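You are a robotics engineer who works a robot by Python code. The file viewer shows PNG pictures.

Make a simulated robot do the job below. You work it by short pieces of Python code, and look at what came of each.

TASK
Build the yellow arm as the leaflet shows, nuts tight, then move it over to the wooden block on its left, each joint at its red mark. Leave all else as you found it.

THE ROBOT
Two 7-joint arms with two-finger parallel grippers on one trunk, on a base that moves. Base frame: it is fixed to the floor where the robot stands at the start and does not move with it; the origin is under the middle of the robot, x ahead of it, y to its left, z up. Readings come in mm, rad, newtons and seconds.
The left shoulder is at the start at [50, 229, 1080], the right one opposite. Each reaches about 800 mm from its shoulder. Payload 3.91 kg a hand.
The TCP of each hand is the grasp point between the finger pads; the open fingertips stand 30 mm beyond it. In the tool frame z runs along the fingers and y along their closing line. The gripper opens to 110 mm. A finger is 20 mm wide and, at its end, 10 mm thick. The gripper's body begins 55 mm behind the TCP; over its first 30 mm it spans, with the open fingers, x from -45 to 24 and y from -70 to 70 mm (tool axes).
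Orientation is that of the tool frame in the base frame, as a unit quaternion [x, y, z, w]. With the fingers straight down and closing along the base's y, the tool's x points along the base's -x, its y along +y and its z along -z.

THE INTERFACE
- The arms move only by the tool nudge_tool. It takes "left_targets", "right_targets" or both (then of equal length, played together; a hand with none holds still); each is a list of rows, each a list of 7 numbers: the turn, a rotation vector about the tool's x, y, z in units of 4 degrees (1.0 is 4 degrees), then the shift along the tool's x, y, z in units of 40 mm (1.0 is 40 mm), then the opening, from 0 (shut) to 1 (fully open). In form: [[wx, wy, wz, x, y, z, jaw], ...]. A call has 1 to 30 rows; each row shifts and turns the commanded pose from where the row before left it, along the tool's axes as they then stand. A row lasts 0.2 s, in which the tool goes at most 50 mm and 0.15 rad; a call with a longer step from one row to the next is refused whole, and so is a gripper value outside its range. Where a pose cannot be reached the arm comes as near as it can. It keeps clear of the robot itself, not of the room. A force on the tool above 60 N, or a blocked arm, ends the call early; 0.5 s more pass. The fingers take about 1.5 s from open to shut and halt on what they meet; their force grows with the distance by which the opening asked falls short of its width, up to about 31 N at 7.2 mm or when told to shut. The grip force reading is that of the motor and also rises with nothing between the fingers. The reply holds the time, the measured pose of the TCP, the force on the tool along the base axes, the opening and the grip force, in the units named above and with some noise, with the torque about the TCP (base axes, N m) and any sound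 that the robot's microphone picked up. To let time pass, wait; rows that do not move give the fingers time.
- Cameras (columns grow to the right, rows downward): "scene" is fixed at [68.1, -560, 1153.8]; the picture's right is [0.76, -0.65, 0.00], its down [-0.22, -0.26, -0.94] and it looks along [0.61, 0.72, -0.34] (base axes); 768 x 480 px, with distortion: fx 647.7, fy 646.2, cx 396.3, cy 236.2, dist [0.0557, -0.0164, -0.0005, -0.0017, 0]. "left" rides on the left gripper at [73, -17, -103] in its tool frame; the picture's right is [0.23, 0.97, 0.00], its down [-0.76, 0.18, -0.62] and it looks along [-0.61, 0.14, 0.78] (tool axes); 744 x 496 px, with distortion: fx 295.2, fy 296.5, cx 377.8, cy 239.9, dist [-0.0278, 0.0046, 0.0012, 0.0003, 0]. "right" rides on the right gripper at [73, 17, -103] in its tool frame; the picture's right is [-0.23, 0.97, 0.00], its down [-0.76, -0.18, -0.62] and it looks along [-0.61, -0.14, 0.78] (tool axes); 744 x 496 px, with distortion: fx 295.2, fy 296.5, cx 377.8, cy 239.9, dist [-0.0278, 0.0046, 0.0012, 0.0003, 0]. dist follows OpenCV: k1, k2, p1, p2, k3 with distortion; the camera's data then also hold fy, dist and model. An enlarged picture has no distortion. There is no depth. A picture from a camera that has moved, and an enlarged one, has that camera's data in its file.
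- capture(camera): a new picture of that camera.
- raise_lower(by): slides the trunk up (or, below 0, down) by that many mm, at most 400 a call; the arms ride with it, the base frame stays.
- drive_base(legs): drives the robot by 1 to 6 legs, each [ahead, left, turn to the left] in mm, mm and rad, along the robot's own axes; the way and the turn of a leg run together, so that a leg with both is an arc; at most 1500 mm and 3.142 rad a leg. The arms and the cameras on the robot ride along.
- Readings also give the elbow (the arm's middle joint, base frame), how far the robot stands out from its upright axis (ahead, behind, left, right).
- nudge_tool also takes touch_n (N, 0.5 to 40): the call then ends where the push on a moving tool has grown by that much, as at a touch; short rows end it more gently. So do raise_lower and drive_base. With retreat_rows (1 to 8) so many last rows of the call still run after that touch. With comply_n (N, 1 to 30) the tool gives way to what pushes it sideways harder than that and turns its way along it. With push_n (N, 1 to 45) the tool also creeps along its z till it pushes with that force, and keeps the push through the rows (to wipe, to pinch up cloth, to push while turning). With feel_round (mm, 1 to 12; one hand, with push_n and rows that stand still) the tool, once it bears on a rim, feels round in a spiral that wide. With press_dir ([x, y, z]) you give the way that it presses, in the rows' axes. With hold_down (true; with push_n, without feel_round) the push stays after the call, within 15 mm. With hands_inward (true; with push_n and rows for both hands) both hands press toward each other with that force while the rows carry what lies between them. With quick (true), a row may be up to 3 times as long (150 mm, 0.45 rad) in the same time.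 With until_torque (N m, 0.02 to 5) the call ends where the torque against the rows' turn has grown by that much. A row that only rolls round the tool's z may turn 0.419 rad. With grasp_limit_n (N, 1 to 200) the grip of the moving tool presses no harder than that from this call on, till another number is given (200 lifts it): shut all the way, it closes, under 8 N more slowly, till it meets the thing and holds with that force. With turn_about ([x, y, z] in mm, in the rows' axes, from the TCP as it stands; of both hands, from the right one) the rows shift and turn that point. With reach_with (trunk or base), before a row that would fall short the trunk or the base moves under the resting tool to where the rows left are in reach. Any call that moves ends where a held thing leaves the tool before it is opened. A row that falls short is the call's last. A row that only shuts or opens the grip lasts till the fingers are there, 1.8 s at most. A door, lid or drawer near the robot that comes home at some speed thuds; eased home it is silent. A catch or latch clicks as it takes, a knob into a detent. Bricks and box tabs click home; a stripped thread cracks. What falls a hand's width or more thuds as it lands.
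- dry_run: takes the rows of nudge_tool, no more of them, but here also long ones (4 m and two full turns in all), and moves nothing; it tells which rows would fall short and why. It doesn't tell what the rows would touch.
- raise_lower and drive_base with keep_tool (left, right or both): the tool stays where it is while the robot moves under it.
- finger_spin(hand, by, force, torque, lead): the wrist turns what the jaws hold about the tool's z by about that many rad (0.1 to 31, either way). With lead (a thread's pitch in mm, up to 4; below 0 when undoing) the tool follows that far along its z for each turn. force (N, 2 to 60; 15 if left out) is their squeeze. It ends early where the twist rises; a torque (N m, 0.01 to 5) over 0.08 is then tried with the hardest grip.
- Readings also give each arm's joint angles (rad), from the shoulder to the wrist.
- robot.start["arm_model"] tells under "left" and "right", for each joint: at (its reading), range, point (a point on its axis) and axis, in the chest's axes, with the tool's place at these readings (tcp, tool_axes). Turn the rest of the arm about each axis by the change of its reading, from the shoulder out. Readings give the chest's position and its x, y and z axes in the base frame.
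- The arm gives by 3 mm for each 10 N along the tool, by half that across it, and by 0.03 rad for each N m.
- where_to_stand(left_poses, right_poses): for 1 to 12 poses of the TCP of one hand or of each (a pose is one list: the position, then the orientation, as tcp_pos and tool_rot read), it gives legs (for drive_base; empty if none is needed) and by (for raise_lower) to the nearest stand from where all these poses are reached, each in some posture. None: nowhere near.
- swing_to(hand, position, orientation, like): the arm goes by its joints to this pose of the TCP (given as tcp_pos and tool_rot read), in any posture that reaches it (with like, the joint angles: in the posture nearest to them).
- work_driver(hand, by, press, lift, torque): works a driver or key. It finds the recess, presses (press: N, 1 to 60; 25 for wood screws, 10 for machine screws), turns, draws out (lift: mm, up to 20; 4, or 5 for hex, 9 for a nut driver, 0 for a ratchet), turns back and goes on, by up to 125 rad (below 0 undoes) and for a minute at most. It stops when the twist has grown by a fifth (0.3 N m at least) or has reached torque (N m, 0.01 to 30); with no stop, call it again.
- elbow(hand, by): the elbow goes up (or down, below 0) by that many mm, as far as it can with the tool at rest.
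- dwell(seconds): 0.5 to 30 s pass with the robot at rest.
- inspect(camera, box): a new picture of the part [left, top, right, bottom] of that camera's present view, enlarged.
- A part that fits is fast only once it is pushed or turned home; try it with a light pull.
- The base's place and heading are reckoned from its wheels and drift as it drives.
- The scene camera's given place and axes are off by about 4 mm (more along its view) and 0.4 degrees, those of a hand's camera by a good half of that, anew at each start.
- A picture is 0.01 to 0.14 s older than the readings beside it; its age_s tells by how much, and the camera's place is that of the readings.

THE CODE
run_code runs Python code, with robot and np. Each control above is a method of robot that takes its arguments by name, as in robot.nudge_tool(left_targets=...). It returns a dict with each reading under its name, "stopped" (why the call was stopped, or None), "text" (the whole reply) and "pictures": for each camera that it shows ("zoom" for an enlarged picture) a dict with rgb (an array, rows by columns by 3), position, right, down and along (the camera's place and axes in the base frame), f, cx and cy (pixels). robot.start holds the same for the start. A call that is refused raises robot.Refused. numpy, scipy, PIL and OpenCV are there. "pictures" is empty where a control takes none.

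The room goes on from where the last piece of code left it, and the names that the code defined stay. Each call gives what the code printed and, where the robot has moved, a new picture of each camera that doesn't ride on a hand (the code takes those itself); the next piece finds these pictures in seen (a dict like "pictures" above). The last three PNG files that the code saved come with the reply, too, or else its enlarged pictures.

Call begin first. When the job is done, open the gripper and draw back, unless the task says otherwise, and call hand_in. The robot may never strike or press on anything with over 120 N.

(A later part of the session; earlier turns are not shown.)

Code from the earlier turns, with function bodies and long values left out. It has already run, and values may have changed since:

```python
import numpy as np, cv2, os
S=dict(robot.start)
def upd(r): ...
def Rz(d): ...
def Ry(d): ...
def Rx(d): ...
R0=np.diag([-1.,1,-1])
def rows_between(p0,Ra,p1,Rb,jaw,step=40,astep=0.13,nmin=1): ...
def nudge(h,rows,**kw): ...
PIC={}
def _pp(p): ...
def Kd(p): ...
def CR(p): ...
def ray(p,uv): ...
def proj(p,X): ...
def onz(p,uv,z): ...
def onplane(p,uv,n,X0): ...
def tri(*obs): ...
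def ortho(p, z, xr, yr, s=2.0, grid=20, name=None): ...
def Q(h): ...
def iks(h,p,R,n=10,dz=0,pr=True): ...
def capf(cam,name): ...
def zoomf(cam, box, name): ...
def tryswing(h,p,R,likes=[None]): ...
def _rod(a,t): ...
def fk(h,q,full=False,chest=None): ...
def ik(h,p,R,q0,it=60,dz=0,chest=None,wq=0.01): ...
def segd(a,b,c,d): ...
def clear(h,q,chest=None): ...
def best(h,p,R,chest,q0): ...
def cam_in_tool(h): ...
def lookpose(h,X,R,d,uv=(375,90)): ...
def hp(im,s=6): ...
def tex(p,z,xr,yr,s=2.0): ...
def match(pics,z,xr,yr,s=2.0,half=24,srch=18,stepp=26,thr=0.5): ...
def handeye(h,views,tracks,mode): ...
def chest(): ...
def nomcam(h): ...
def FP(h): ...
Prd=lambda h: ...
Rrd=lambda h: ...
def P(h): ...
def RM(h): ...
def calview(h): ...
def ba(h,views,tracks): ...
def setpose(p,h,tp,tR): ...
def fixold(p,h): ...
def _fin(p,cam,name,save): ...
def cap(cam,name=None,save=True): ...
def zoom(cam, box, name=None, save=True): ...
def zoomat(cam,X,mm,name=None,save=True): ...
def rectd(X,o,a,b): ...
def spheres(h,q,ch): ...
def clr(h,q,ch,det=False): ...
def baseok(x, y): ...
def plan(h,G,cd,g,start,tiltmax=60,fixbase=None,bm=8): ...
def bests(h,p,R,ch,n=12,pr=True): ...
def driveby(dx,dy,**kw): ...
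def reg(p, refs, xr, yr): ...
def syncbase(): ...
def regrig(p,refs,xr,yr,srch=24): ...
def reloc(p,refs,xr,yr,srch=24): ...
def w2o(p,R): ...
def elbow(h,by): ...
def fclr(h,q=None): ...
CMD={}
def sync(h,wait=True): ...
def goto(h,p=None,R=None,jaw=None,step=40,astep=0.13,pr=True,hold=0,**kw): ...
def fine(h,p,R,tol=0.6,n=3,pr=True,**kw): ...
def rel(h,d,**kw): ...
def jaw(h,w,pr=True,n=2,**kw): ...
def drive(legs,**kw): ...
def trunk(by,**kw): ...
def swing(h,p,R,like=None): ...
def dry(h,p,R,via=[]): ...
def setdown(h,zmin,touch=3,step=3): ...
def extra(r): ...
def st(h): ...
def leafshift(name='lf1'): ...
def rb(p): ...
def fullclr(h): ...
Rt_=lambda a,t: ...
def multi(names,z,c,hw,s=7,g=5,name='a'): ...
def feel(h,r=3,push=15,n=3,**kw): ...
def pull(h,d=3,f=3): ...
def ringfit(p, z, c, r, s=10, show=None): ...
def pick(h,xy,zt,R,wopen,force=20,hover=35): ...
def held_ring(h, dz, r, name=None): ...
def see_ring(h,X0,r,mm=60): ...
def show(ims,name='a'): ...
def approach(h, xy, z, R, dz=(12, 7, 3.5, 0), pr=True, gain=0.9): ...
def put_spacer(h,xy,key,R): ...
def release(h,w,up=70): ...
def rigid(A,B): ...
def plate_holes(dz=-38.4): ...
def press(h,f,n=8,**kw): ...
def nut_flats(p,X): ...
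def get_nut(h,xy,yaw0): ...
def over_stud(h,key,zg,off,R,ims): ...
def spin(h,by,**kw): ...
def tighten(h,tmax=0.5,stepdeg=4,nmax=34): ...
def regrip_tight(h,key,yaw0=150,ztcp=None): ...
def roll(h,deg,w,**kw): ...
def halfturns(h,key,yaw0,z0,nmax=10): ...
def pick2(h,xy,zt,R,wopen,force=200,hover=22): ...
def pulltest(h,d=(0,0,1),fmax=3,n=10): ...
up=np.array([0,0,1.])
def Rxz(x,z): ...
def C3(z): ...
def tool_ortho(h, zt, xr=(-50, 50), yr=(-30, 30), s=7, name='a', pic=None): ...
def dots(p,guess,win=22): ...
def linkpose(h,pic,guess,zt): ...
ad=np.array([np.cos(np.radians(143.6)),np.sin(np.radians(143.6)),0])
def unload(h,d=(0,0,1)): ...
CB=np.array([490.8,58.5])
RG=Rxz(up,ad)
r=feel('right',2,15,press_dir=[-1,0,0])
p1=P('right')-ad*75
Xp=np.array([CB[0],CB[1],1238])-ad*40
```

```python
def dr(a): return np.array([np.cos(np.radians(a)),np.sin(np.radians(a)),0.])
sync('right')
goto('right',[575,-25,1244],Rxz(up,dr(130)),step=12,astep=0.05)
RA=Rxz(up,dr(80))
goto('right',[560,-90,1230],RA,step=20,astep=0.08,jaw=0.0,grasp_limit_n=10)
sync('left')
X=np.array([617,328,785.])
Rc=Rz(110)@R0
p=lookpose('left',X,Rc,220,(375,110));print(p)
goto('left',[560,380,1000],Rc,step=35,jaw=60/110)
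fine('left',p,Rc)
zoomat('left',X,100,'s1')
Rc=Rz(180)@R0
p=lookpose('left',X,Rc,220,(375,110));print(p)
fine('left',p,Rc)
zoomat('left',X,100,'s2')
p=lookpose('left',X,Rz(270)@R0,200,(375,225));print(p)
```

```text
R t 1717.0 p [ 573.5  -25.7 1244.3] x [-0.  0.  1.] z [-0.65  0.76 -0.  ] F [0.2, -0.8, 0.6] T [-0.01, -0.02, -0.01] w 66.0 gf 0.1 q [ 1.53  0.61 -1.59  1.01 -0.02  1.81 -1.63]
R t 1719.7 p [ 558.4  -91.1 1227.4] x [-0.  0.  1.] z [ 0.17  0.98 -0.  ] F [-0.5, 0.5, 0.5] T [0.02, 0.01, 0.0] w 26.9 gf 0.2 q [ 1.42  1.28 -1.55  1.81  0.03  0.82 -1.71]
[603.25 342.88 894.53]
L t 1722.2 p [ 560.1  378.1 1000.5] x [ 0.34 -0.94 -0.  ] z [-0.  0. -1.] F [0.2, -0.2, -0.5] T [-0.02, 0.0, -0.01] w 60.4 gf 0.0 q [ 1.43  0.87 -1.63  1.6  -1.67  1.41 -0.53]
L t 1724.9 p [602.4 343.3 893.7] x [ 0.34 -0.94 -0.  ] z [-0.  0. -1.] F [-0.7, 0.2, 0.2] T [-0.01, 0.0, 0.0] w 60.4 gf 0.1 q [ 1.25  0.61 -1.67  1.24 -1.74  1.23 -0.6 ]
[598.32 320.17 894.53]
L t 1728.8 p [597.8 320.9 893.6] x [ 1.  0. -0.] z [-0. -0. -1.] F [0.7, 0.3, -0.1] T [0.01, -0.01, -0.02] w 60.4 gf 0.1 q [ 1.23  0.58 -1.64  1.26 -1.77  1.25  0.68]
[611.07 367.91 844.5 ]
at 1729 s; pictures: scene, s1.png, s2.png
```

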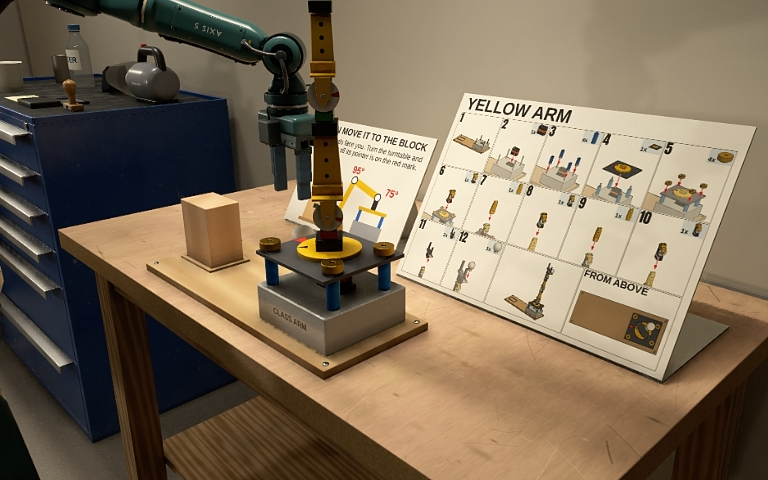

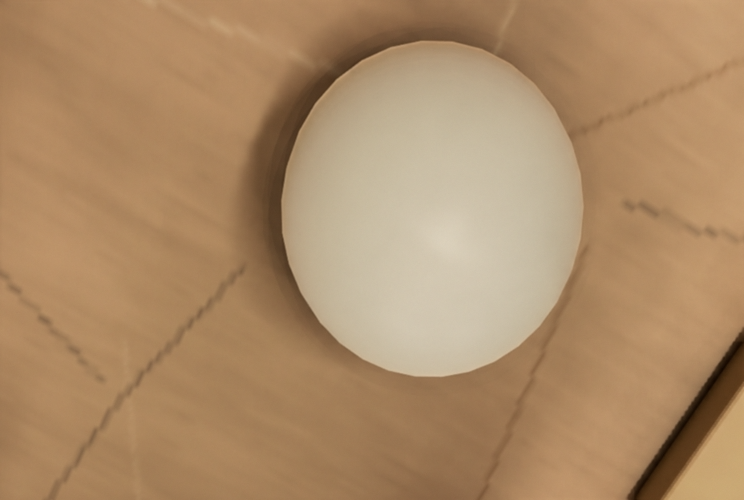

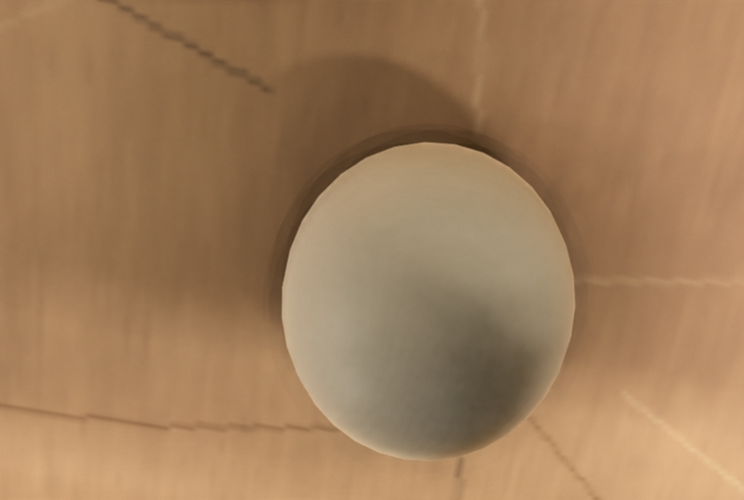

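```python
def cone(p,pts):
    V=np.array([ray(p,uv)[1] for uv in pts]);o=ray(p,pts[0])[0]
    n=np.linalg.lstsq(V,np.ones(len(V)),rcond=None)[0];c=1/np.linalg.norm(n);return o,n*c,np.sqrt(1-c*c)
cs=[cone('s1',[(281,208),(583,208),(432,40),(432,377)]),cone('s2',[(282,301),(575,301),(428,142),(428,461)])]
for o,v,s in cs: print(o+v*20/s)
A=np.zeros((3,3));bb=np.zeros(3)
for o,v,s in cs: M=np.eye(3)-np.outer(v,v);A+=M;bb+=M@o
Xb=np.linalg.solve(A,bb);print(Xb,[np.linalg.norm(Xb-o)*s for o,v,s in cs])
Rc=Rz(270)@R0@Ry(35)
p=lookpose('left',Xb,Rc,260,(375,200));print(p,Rc[:,2]);iks('left',p,Rc,4)
```

```text
[613.58 319.53 787.13]
[612.96 319.64 788.4 ]
[613.38 319.48 788.47] [np.float64(19.88150072981318), np.float64(19.984831203531517)]
[604.25 296.69 919.23] [ 0.    0.57 -0.82]
   [ 1.22  0.26 -1.66  1.12 -2.2   1.75  2.46] margin 0.26 elbow [ 403.61  391.57 1167.68]
   [ 1.65  0.   -2.57  1.12 -1.36  1.24  2.56] margin 0.00 elbow [ 431.7   321.56 1281.36]
at 1729 s; pictures: none, as the robot has not moved
```

```python
RL=Rz(143.6)@R0
Xp=np.array([CB[0],CB[1],1239])-ad*40
p=lookpose('left',Xp,RL,225,(375,130));print(p,Xp)
goto('left',[560,330,1050],RL,step=30,pr=False)
goto('left',[500,260,1300],RL,step=30)
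dry('left',p+[0,0,30],RL,via=[([500,200,1380],RL)])
iks('left',p,RL,6);iks('left',Xp+[0,0,42],RL,6)
```

```text
[ 515.94   34.02 1349.67] [ 523.     34.76 1239.  ]
L t 1732.7 p [ 499.6  262.5 1298.9] x [ 0.81 -0.59  0.  ] z [ 0. -0. -1.] F [-0.4, 0.8, -0.1] T [0.01, -0.02, -0.02] w 60.4 gf 0.0 q [ 2.09  0.65 -1.58  1.67 -1.12  1.83  0.39]
5 every row is in reach
   [ 2.16 -0.08 -1.54  1.01 -1.05  1.85  0.49] margin 0.15 elbow [ 377.52  284.27 1445.99]
   [ 2.67 -0.35 -2.57  1.01  0.01  1.56 -0.02] margin 0.00 elbow [ 270.49  207.11 1524.25]
   [ 2.05 -0.02 -1.59  1.18 -1.12  1.72  0.55] margin 0.28 elbow [ 396.09  302.17 1416.86]
   [ 2.63 -0.35 -2.57  1.18 -0.02  1.35 -0.02] margin 0.00 elbow [ 280.74  206.77 1517.61]
at 1733 s; pictures: scene
```

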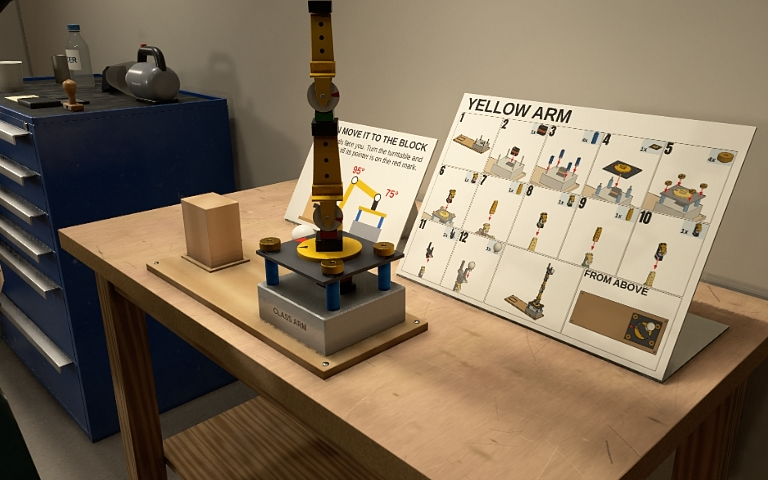

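```python
goto('left',[570,320,1050],RL,step=35,pr=False)
goto('left',[613.3,319.5,880],RL,step=25,pr=False)
pick2('left',(613.3,319.5),808,RL,56,force=25,hover=45)
a,b=FP('left');print('ball in tool',b.T@(np.array([613.3,319.5,788])-a))
zoomat('left',[613.3,319.5,788],110,'s1')
rel('left',[0,0,20],step=5,pr=False)
rel('left',[-40,0,130],step=20)
a,b=FP('left');zoomat('left',a+b@[0,0,20],110,'s2')
zoomat('scene',a+b@[0,0,25],110,'a')
```

```text
approach errs [[-0.7, -1.0, -1.4], [-0.3, -0.8, -1.0], [-0.0, 1.7, 0.3]] rot [ 0.11  0.03 -0.08]
L t 1743.6 p [612.6 318.3 808.5] x [ 0.81 -0.59  0.  ] z [ 0. -0. -1.] F [0.6, -0.3, -0.2] T [0.01, -0.02, -0.01] w 37.3 gf 23.9 q [ 1.19  0.39 -1.87  0.91 -1.6   1.   -0.1 ]
ball in tool [-0.19 -1.38 20.45]
L t 1746.6 p [572.8 316.4 959.1] x [ 0.81 -0.59  0.  ] z [ 0. -0. -1.] F [-0.1, -0.7, 0.0] T [0.01, -0.01, 0.03] w 37.3 gf 23.8 q [ 1.51  0.67 -1.88  1.52 -1.61  1.22  0.18]
at 1747 s; pictures: scene, s1.png, s2.png, a.png
```

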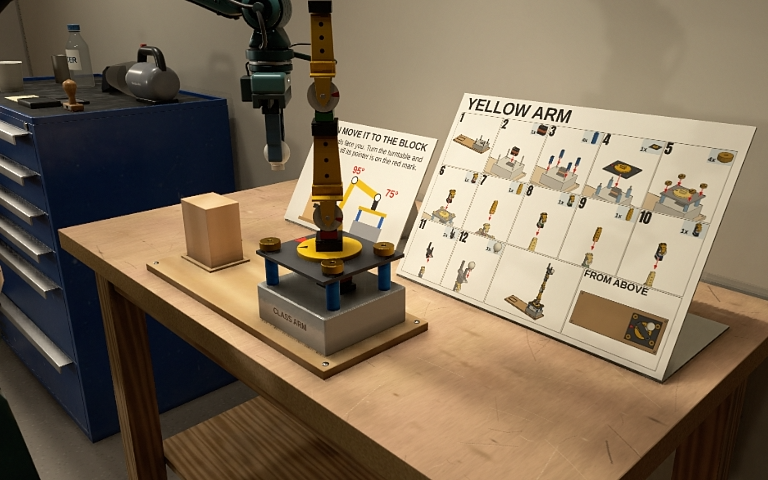

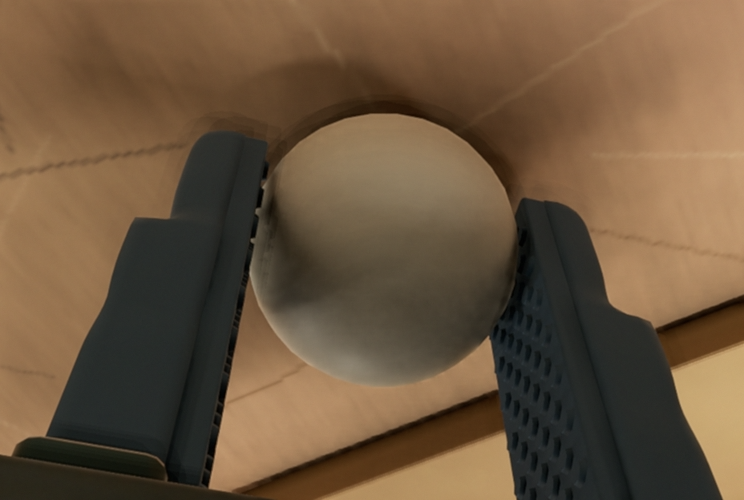

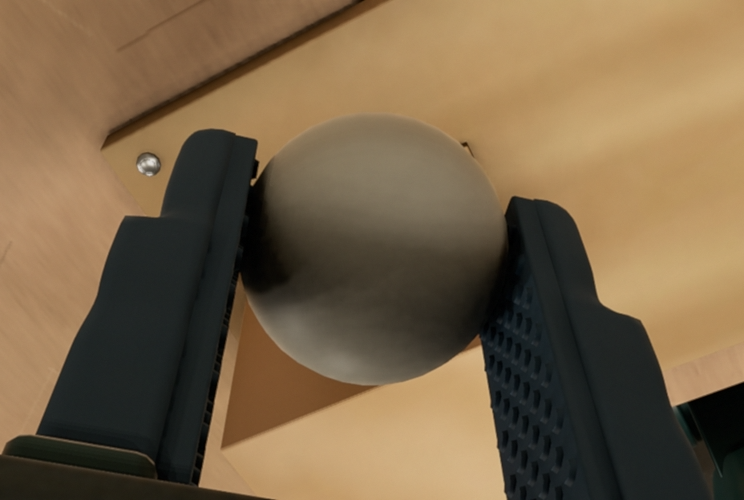

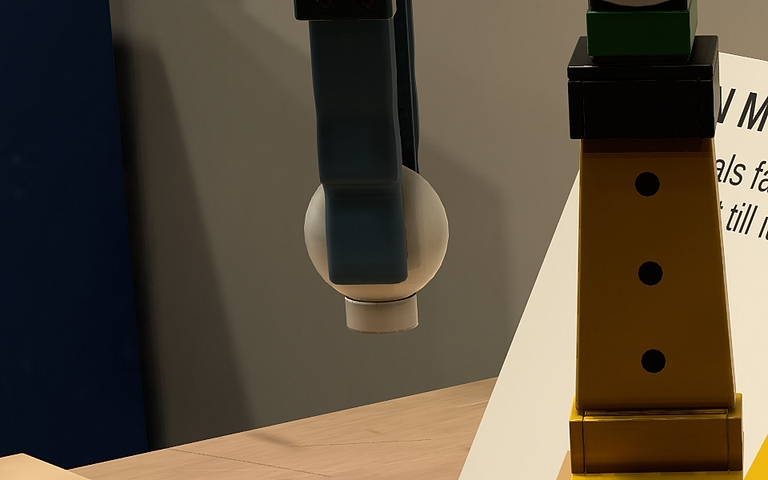

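```python
a,b=FP('left');o,v,s=cone('s2',[(374,113),(374,386),(240,235),(507,225),(290,352),(450,140)]);bt=b.T@(o+v*20/s-a);print(bt)
goto('left',[520,280,1300],RL,step=35,pr=False)
goto('left',[510,220,1385],RL,step=25)
if P('left')[2]>1380:
    goto('left',[Xp[0]+3,Xp[1]-2,1385],RL,step=20)
    fine('left',[Xp[0],Xp[1],1345],RL,step=10)
    cap('left','l1')
    zoomat('left',Xp,70,'s1')
    cap('right','r1')
```

```text
[-0.5   0.35 21.25]
L t 1750.7 p [ 508.6  222.1 1387.3] x [ 0.81 -0.59 -0.  ] z [-0. -0. -1.] F [-0.7, -0.6, -0.3] T [-0.01, 0.02, 0.01] w 37.3 gf 23.8 q [ 2.36  0.42 -1.76  1.35 -0.9   1.87  0.27]
L t 1753.2 p [ 525.5   34.7 1387.8] x [ 0.81 -0.59  0.  ] z [-0. -0. -1.] F [-0.5, 0.6, 0.6] T [-0.03, 0.0, -0.03] w 37.3 gf 24.1 q [ 2.3  -0.17 -1.72  0.78 -0.86  1.88  0.32]
L t 1756.5 p [ 522.8   35.2 1345.1] x [ 0.81 -0.59  0.  ] z [ 0. -0. -1.] F [0.1, 0.4, -0.5] T [0.01, 0.02, -0.02] w 37.3 gf 23.5 q [ 2.25 -0.1  -1.73  0.99 -0.88  1.76  0.41]
at 1757 s; pictures: scene, l1.png, s1.png, r1.png
```

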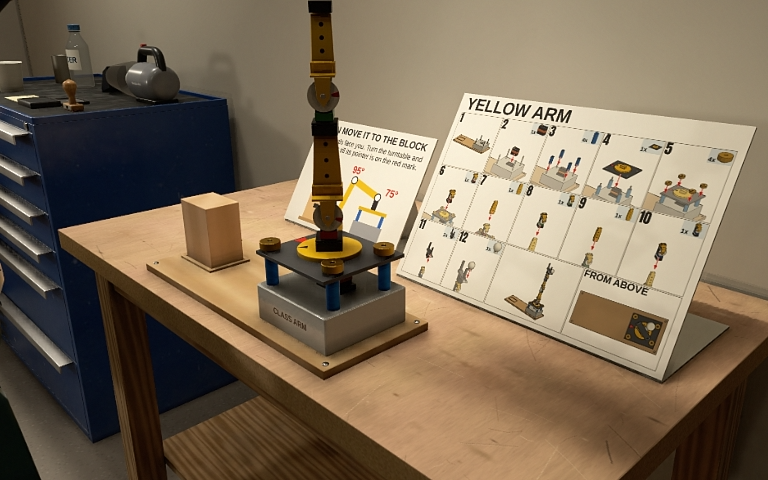

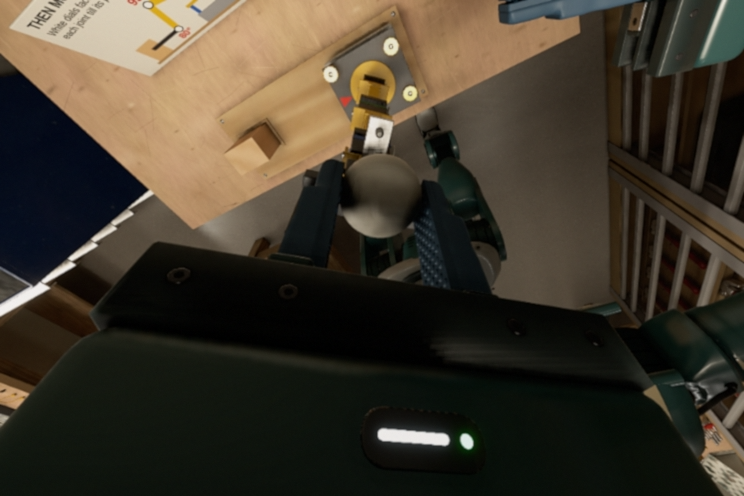

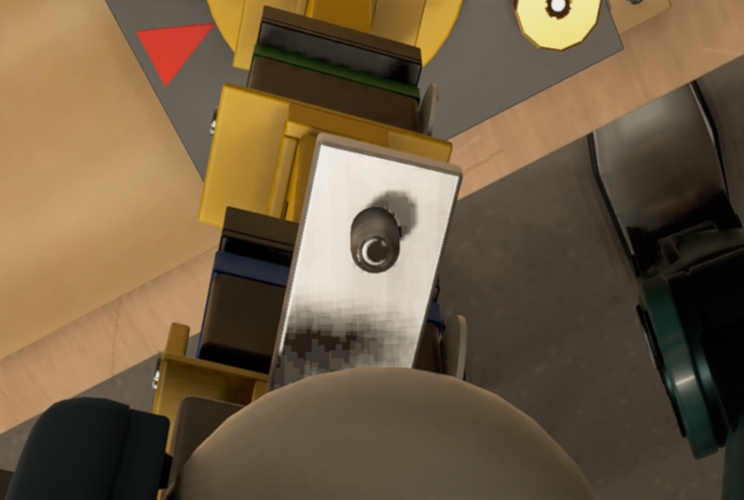

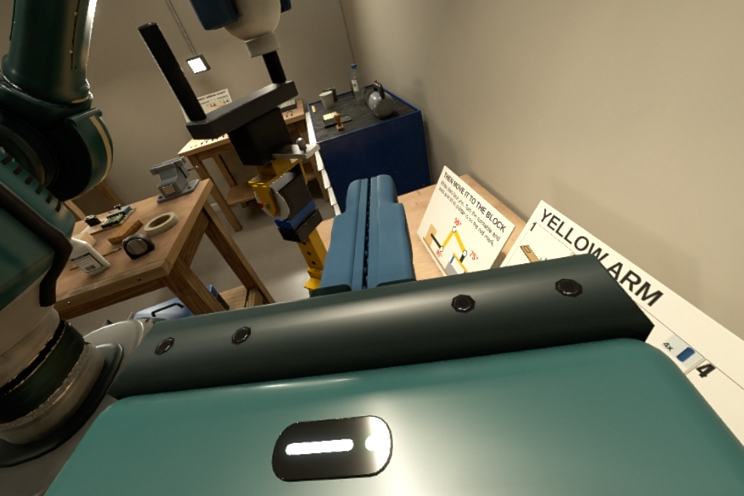

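```python
for z in (1238,1239,1240): print(onz('s1',(375,251),z).round(2))
print('bracket end',onz('s1',(318,135),1231).round(1),onz('s1',(461,169),1231).round(1))
zoomat('right',Xp,110,'s2')
```

```text
[ 523.09   34.81 1238.  ]
[ 523.41   34.68 1239.  ]
[ 523.73   34.55 1240.  ]
bracket end [ 536.3   36.6 1231. ] [ 525.8   22.3 1231. ]
at 1757 s; pictures: s2.png
```

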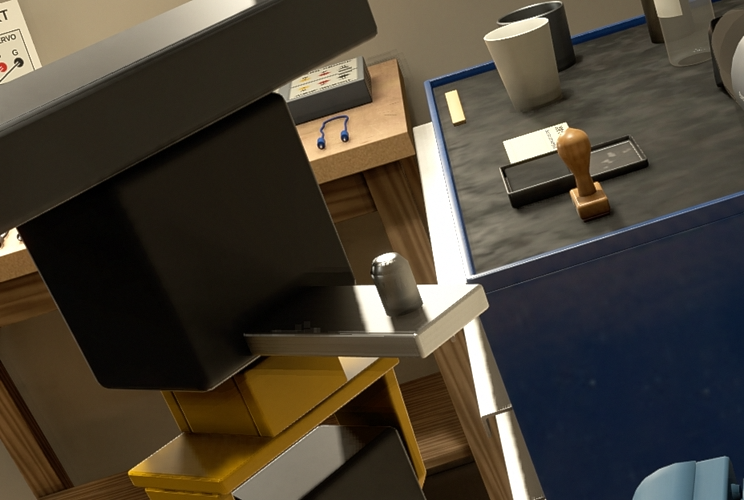

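```python
print(tri(('s1',(375,251)),('s2',(387,256))))
print(tri(('s1',(318,135)),('s2',(482,284))),tri(('s1',(461,169)),('s2',(416,333))))
print(onplane('s2',(421,358),dr(80),[525.8,22.3,1231]))
Xp=np.array([523.4,34.7,1239.])
pA=np.array([Xp[0],Xp[1],1228-10-5])-20*dr(80)
sync('right')
goto('right',pA-dr(80)*70,RA,step=15)
goto('right',pA,RA,step=5,touch_n=2,hold=1)
cap('right','r1');zoomat('right',Xp,110,'s2')
zoomat('left',Xp,70,'s3')
```

```text
(array([ 523.82,   34.72, 1238.81]), array([0.45, 0.45]))
(array([ 536.11,   36.67, 1230.18]), array([0.06, 0.06])) (array([ 525.82,   22.32, 1230.5 ]), array([0.14, 0.14]))
[ 525.27   22.39 1226.66]
R t 1758.4 p [ 507.9  -52.  1213.6] x [-0.  0.  1.] z [ 0.17  0.98 -0.  ] F [0.3, 0.0, -0.1] T [-0.01, -0.01, 0.01] w 0.2 gf 0.0 q [ 1.35  1.34 -1.53  2.05  0.05  0.64 -1.8 ]
R t 1761.7 p [ 519.3   17.1 1210.6] x [-0.  0.  1.] z [ 0.17  0.99 -0.  ] F [-0.5, 1.1, 0.9] T [0.01, 0.01, 0.0] w 0.2 gf 0.0 q [ 1.36  1.14 -1.55  2.06  0.07  0.43 -1.82]
at 1762 s; pictures: scene, r1.png, s2.png, s3.png
```

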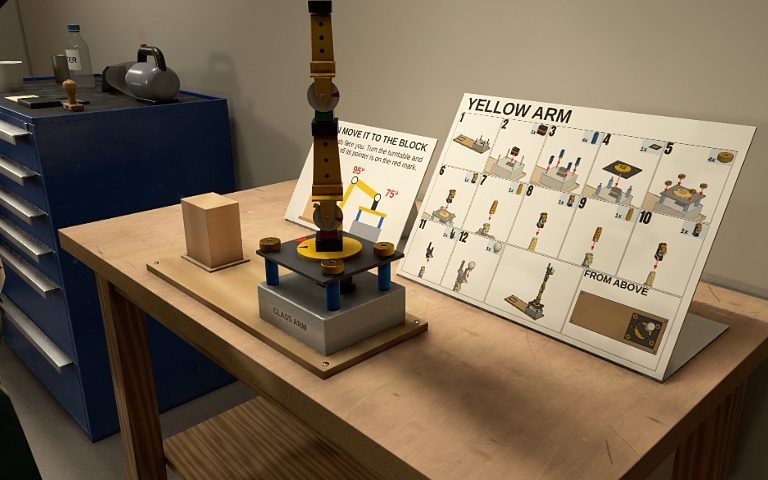

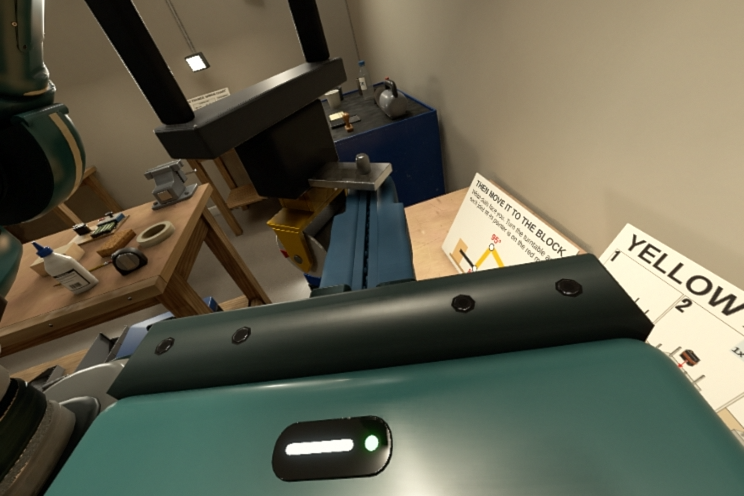

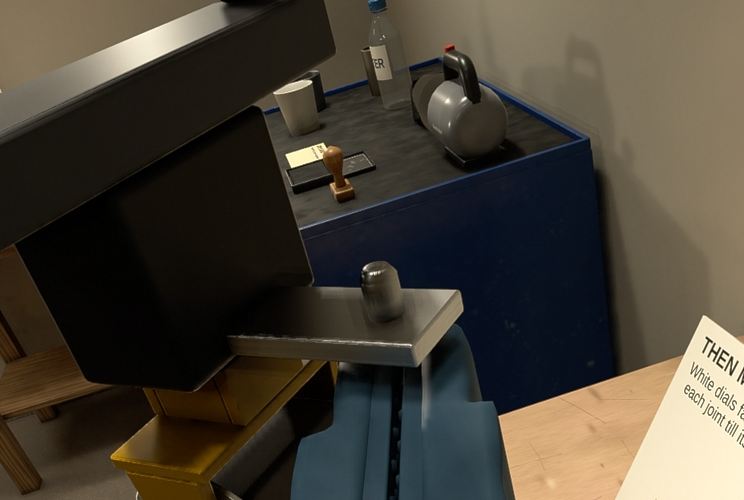

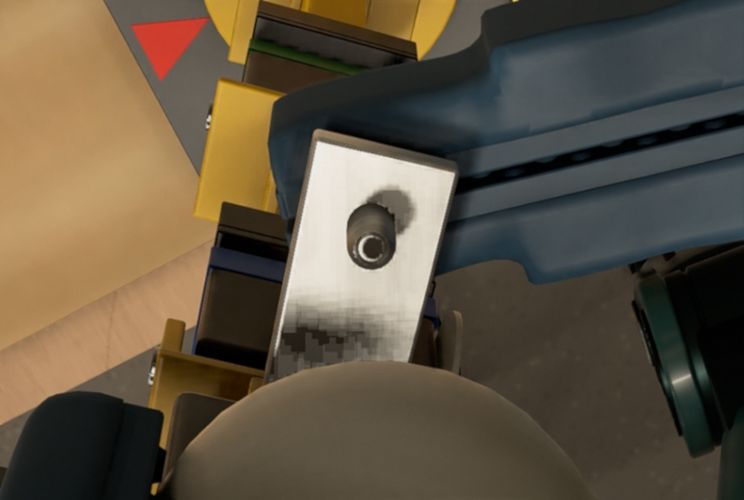

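```python
xy=np.array([523.5,34.7])-(RL@[-0.4,0.3,0])[:2]
sync('left')
goto('left',[xy[0],xy[1],1312],RL,step=6,touch_n=3)
approach('left',xy,1292,RL,dz=(12,7,3,0));st('left');st('right')
cap('right','r1');zoomat('right',Xp+[0,0,8],90,'s2')
zoomat('left',Xp,70,'s3')
```

```text
L t 1763.8 p [ 524.5   34.7 1312.5] x [ 0.81 -0.59  0.  ] z [ 0.  0. -1.] F [-1.7, 0.1, -0.7] T [0.01, 0.04, 0.01] w 37.3 gf 23.3 q [ 2.22 -0.07 -1.77  1.09 -0.89  1.67  0.44]
approach errs [[-0.3, 0.1, -1.0], [0.8, -0.4, -0.7], [0.3, -0.8, 0.7], [-0.6, 0.0, 0.1]] rot [ 0.08 -0.    0.41]
L t 1766.2 p [ 524.6   34.7 1291.9] x [ 0.8 -0.6  0. ] z [-0. -0. -1.] F [0.4, 0.1, -0.5] T [0.01, -0.01, 0.0] w 37.3 gf 23.6 q [ 2.2  -0.06 -1.78  1.14 -0.9   1.63  0.45]
R t 1766.2 p [ 519.6   16.3 1210.4] x [-0.  0.  1.] z [ 0.17  0.98 -0.  ] F [0.1, 0.0, -0.5] T [0.02, -0.01, 0.02] w 0.2 gf 0.1 q [ 1.36  1.14 -1.55  2.06  0.07  0.43 -1.82]
at 1766 s; pictures: scene, r1.png, s2.png, s3.png
```

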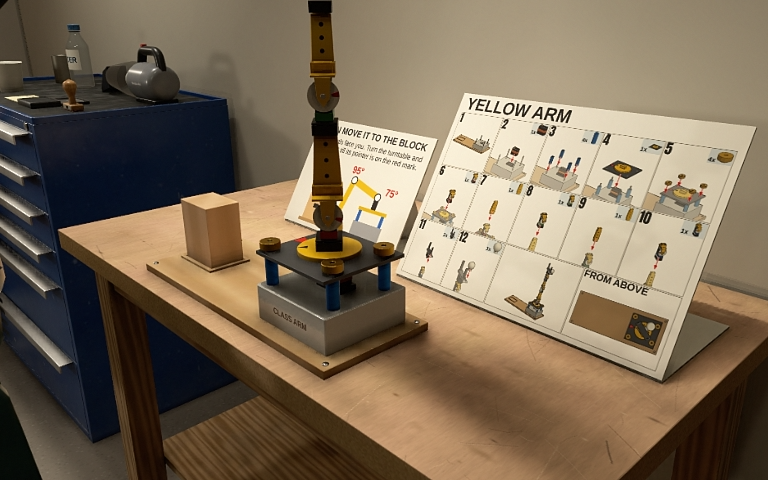

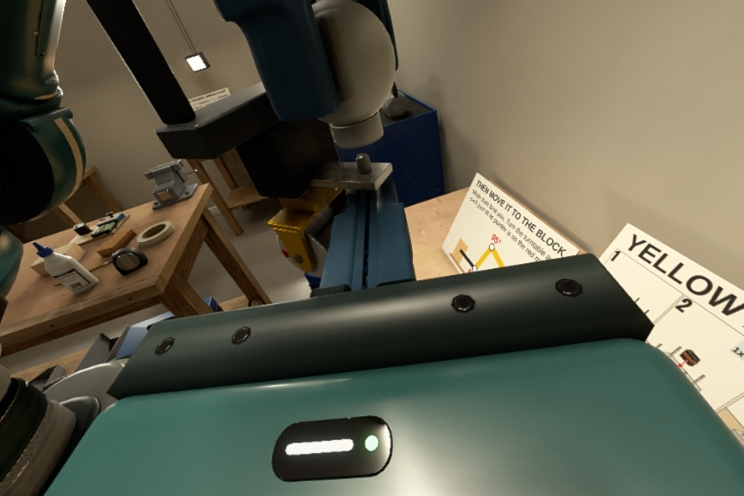

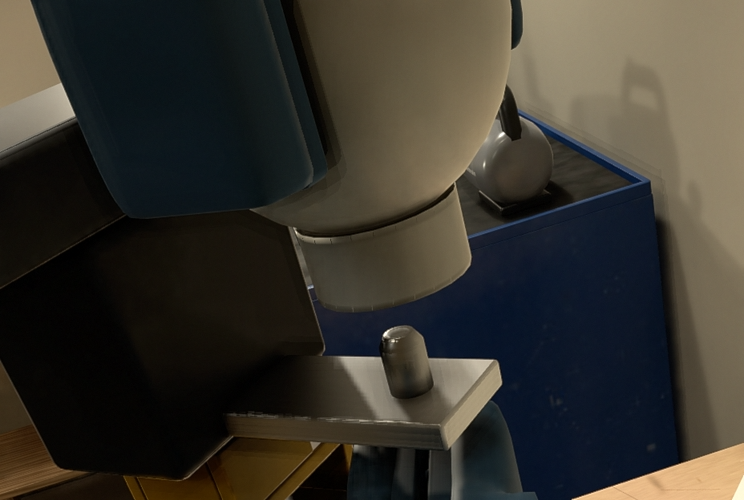

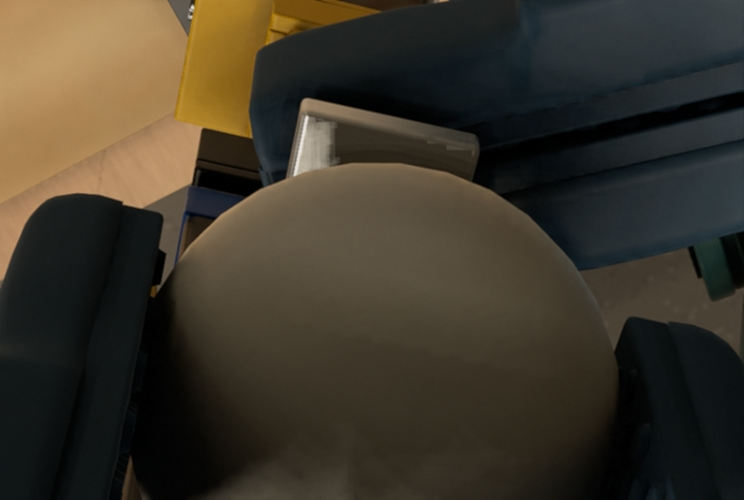

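```python
o=np.array(PIC['s2']['position']);v=Xp-o;v[2]=0;v/=np.linalg.norm(v);w=np.cross(v,up)
n1=onplane('s2',(316,299),v,Xp);n2=onplane('s2',(471,260),v,Xp);pt=onplane('s2',(401,331),v,Xp)
print('view',v,'w',w,'neck',(n1+n2)/2,np.linalg.norm(n1-n2),'pin',pt,'offset along w',(pt-(n1+n2)/2)@w)
a,b=FP('left')
e1=b.T@(onz('s3',(302,98),1230.4)-a);e2=b.T@(onz('s3',(480,135),1230.4)-a);print(e1,e2,(e1+e2)/2)
sync('right')
r=goto('right',CMD['right'][0]+[0,0,9],step=0.8,touch_n=1.0,hold=0);print(r['stopped'])
upd(robot.dwell(seconds=0.5));print(S['right_mean force'])
zoomat('right',Xp+[0,0,8],90,'s2')
```

```text
view [0.03 1.   0.  ] w [ 1.   -0.03  0.  ] neck [ 524.82   34.66 1243.48] 19.954925074190626 pin [ 524.06   34.68 1236.84] offset along w -0.7662275551078954
[ 9.33 -8.92 61.55] [ 9.67  8.73 61.57] [ 9.5  -0.09 61.56]
R t 1769.0 p [ 520.3   16.4 1217.4] x [-0.  0.  1.] z [ 0.17  0.98 -0.  ] F [0.5, 0.5, -0.1] T [-0.02, 0.0, 0.04] w 0.2 gf 0.0 q [ 1.38  1.14 -1.55  2.06  0.07  0.43 -1.8 ] STOP: touch
stopped in row 9 (right hand): the force on the tool changed by as much as was asked; the commanded pose now lies on the row's line, as far along as the tool got
[-0.07, -0.02, -0.24]
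at 1770 s; pictures: scene, s2.png
```

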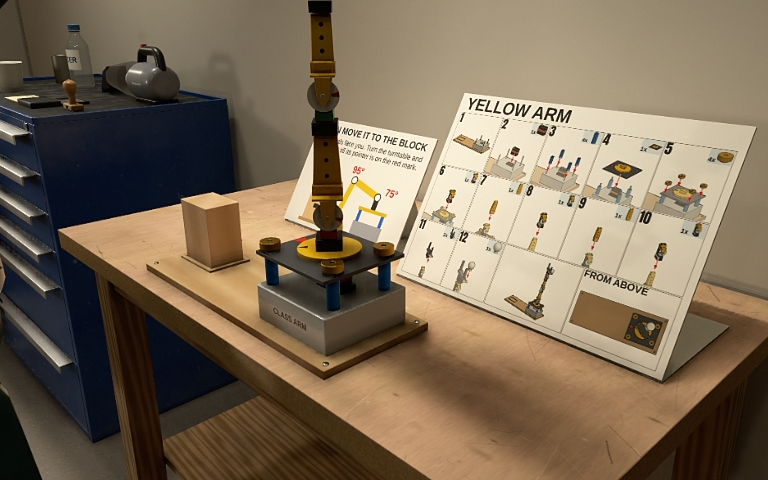

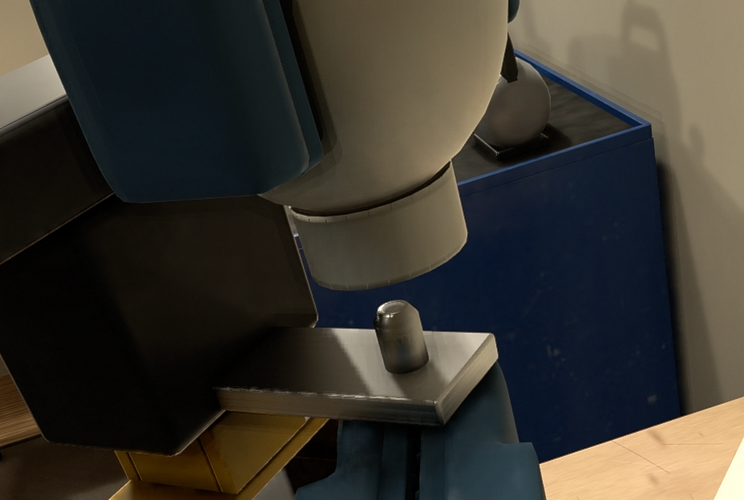

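```python
goto('left',CMD['left'][0]+[-0.75,0.8,-2.5],step=1.5,hold=1)
zoomat('right',Xp+[0,0,8],90,'s1')
r=goto('left',CMD['left'][0]+[0,0,-11],step=1.0,touch_n=2.5);print(r['stopped'],extra(r));st('right')
zoomat('right',Xp+[0,0,8],90,'s2')
```

```text
L t 1770.3 p [ 522.9   35.1 1291.3] x [ 0.8 -0.6  0. ] z [ 0.  0. -1.] F [0.2, -0.7, 0.2] T [-0.01, -0.02, -0.02] w 37.3 gf 23.6 q [ 2.2  -0.05 -1.78  1.16 -0.91  1.62  0.46]
L t 1772.2 p [ 523.7   35.1 1286.7] x [ 0.8 -0.6  0. ] z [ 0. -0. -1.] F [-0.5, -0.1, 1.2] T [0.02, 0.04, 0.0] w 37.3 gf 24.2 q [ 2.19 -0.05 -1.79  1.17 -0.91  1.61  0.46] STOP: touch
stopped in row 7 (left hand): the force on the tool changed by as much as was asked; the commanded pose now lies on the row's line, as far along as the tool got []
R t 1772.2 p [ 520.2   16.4 1216.6] x [-0.  0.  1.] z [ 0.17  0.98 -0.  ] F [-0.3, 0.6, -0.9] T [-0.01, 0.03, -0.01] w 0.2 gf 0.0 q [ 1.38  1.14 -1.55  2.06  0.07  0.43 -1.8 ] STOP: touch
at 1772 s; pictures: scene, s1.png, s2.png
```

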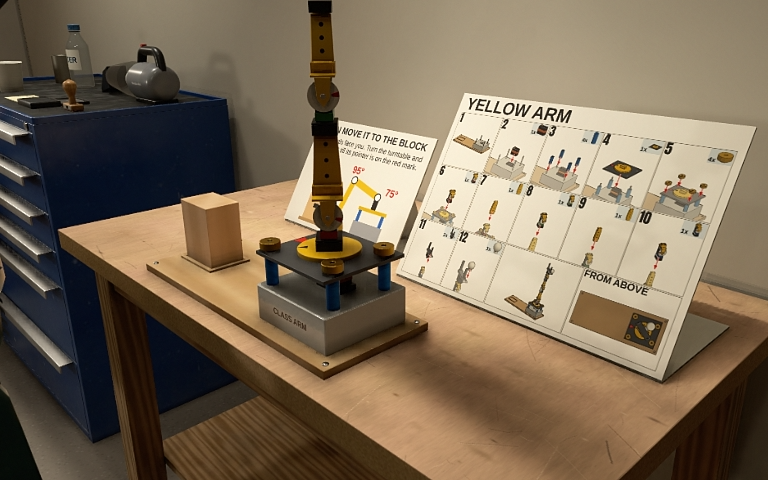

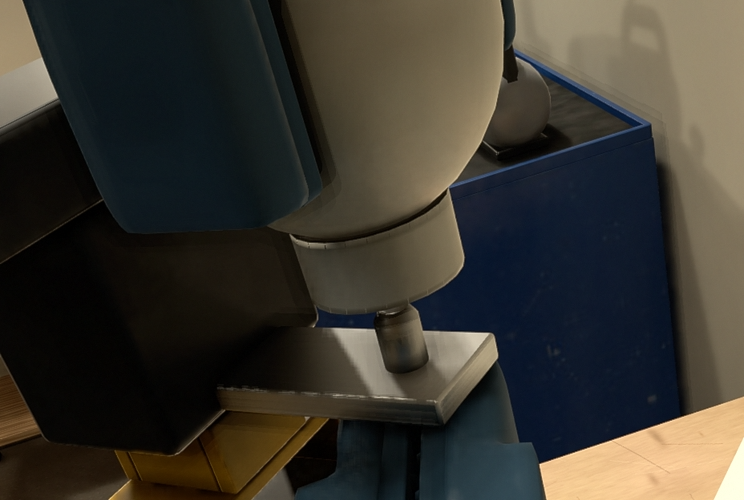

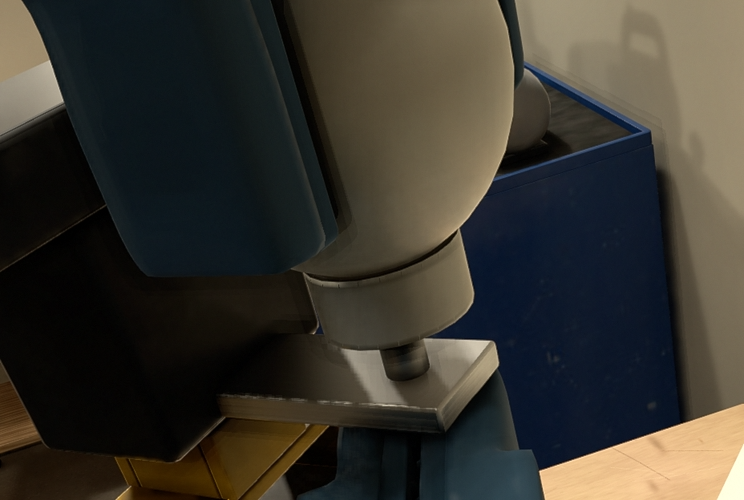

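```python
r=feel('left',2,14);st('right')
zoomat('right',Xp+[0,0,8],90,'s2')
```

```text
L t 1774.5 p [ 524.6   34.3 1278.2] x [ 0.8 -0.6  0. ] z [-0.   -0.01 -1.  ] F [0.0, -0.9, 1.9] T [-0.1, 0.12, -0.02] w 37.3 gf 23.8 q [ 2.17 -0.04 -1.79  1.18 -0.92  1.59  0.47] STOP: stopped in row 3 (left hand): it sank and bears again, or is held from two sides; the commanded pose is now the measured one the left tool went since the first touch: [0.8, -0.6, -1.3] heard: snap
   mean [0.45, -0.81, 6.15]
R t 1774.5 p [ 520.4   15.6 1215.5] x [-0.  0.  1.] z [ 0.17  0.98 -0.  ] F [-0.6, -0.1, -1.9] T [-0.01, -0.02, -0.03] w 0.2 gf 0.0 q [ 1.37  1.15 -1.55  2.06  0.07  0.43 -1.81] STOP: stopped in row 3 (left hand): it sank and bears again, or is held from two sides; the commanded pose is now the measured one the left tool went since the first touch: [0.8, -0.6, -1.3] heard: snap
at 1774 s; pictures: scene, s2.png
```

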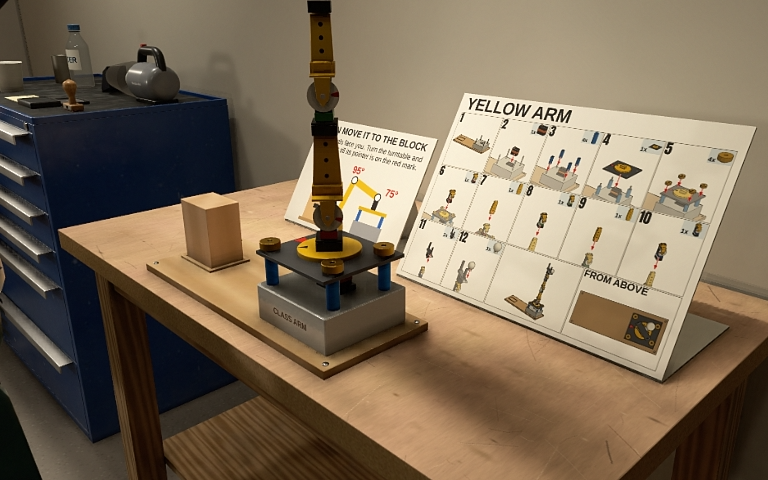

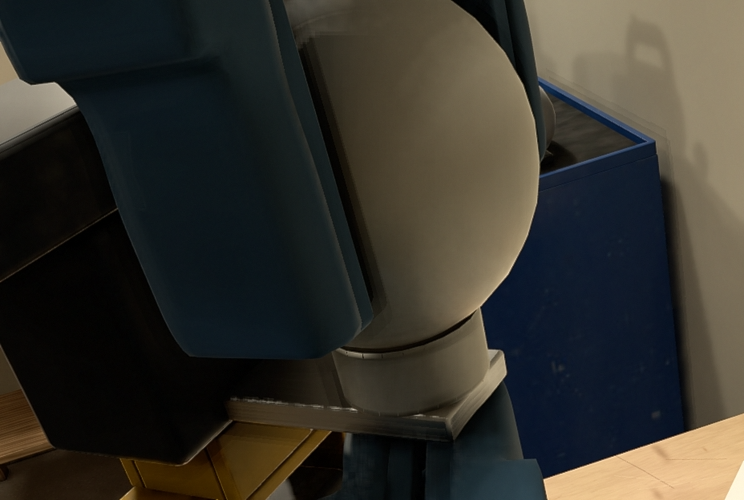

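```python
pulltest('left',fmax=1.8,n=4)
zoomat('right',Xp+[0,0,8],90,'s1')
nudge('left',[[0,0,0,0,0,0.8/40,0]]);sync('left')
jaw('left',60)
sync('right');rel('right',[0,0,-8],step=2,pr=False)
rel('left',[0,0,105],step=10)
goto('right',P('right')-dr(80)*110,RA,step=15)
cap('right','r1')
```

```text
0 [-0.3  0.2 -0.6] [-0.4 -1.4  0.3] []
1 [0. 0. 0.] [-0.8 -0.7 -2.2] []
L t 1777.6 p [ 524.6   34.  1277.6] x [ 0.8 -0.6  0. ] z [ 0.  0. -1.] F [-0.3, -0.7, 0.4] T [0.01, 0.0, 0.03] w 59.4 gf 0.0 q [ 2.18 -0.05 -1.79  1.18 -0.92  1.59  0.47]
L t 1781.9 p [ 523.1   33.9 1382.7] x [ 0.8 -0.6  0. ] z [ 0. -0. -1.] F [0.3, 0.7, -0.5] T [0.0, 0.0, -0.03] w 59.4 gf 0.0 q [ 2.29 -0.15 -1.71  0.83 -0.87  1.86  0.34]
R t 1783.8 p [ 499.9  -92.1 1206.3] x [-0.  0.  1.] z [ 0.17  0.98 -0.  ] F [-0.6, -0.9, -0.2] T [-0.02, 0.0, -0.01] w 0.2 gf 0.1 q [ 1.29  1.44 -1.5   2.02  0.05  0.76 -1.82]
at 1784 s; pictures: scene, s1.png, r1.png
```

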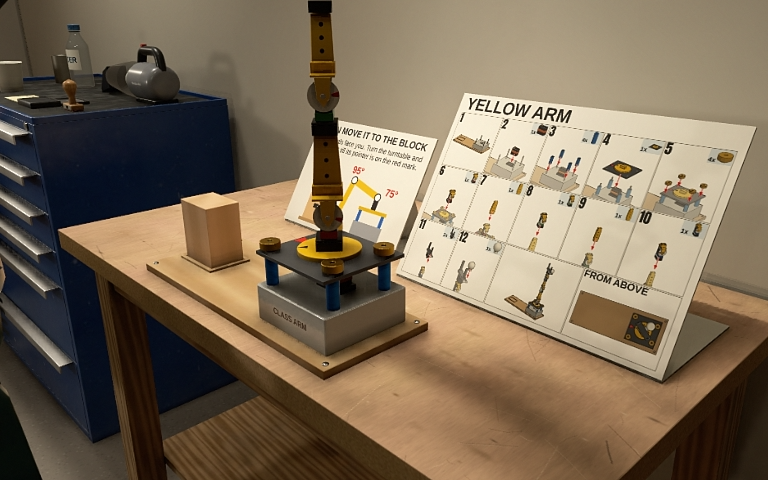

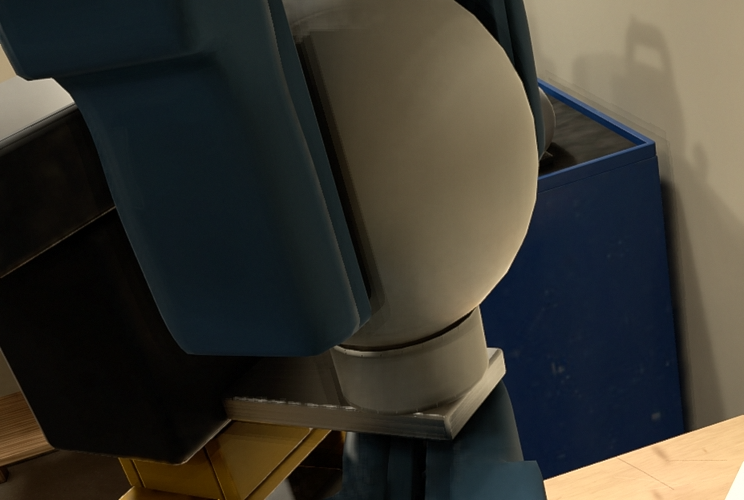

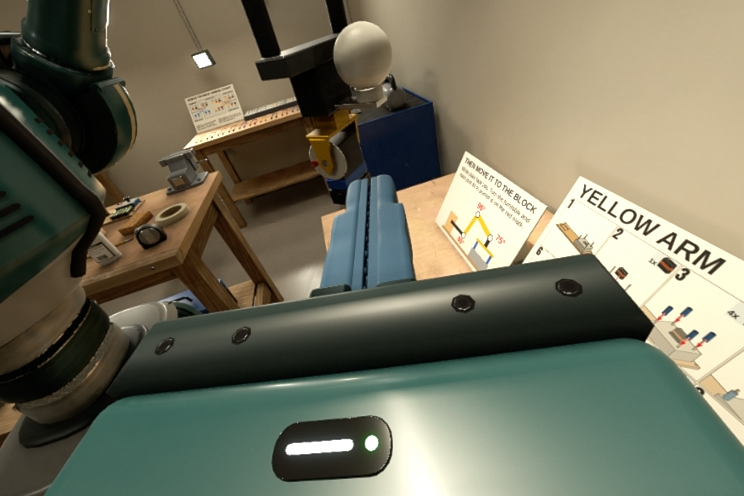

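```python
goto('left',[510,230,1385],RL,step=25,pr=False)
Rc=Rz(183.6)@R0
goto('left',[480,340,1100],Rc,step=30,pr=False)
X=np.array([468,350,868.])
p=lookpose('left',X,Rc,230,(375,110));print(p)
fine('left',p,Rc)
zoomat('left',X,180,'s1')
Rc=Rz(93.6)@R0
p=lookpose('left',X,Rc,230,(375,130));print(p)
fine('left',p,Rc)
zoomat('left',X,180,'s2')
multi(['s1','s2'],868,X,(55,55),5,10,'a')
```

```text
[452.32 341.66 987.2 ]
L t 1791.4 p [451.5 342.2 986.2] x [1.   0.07 0.  ] z [ 0.   -0.01 -1.  ] F [0.5, 0.1, 0.4] T [-0.02, 0.05, 0.01] w 59.4 gf 0.1 q [ 1.78  0.94 -2.18  2.06 -1.67  1.12  1.11]
[463.3  353.43 983.42]
L t 1796.3 p [462.6 353.7 983.2] x [ 0.07 -1.   -0.  ] z [-0.  0. -1.] F [-0.2, 0.0, 1.0] T [-0.02, -0.03, 0.03] w 59.4 gf 0.0 q [ 1.74  0.95 -2.14  2.01 -1.66  1.15 -0.52]
at 1796 s; pictures: scene, s1.png, s2.png, a.png
```

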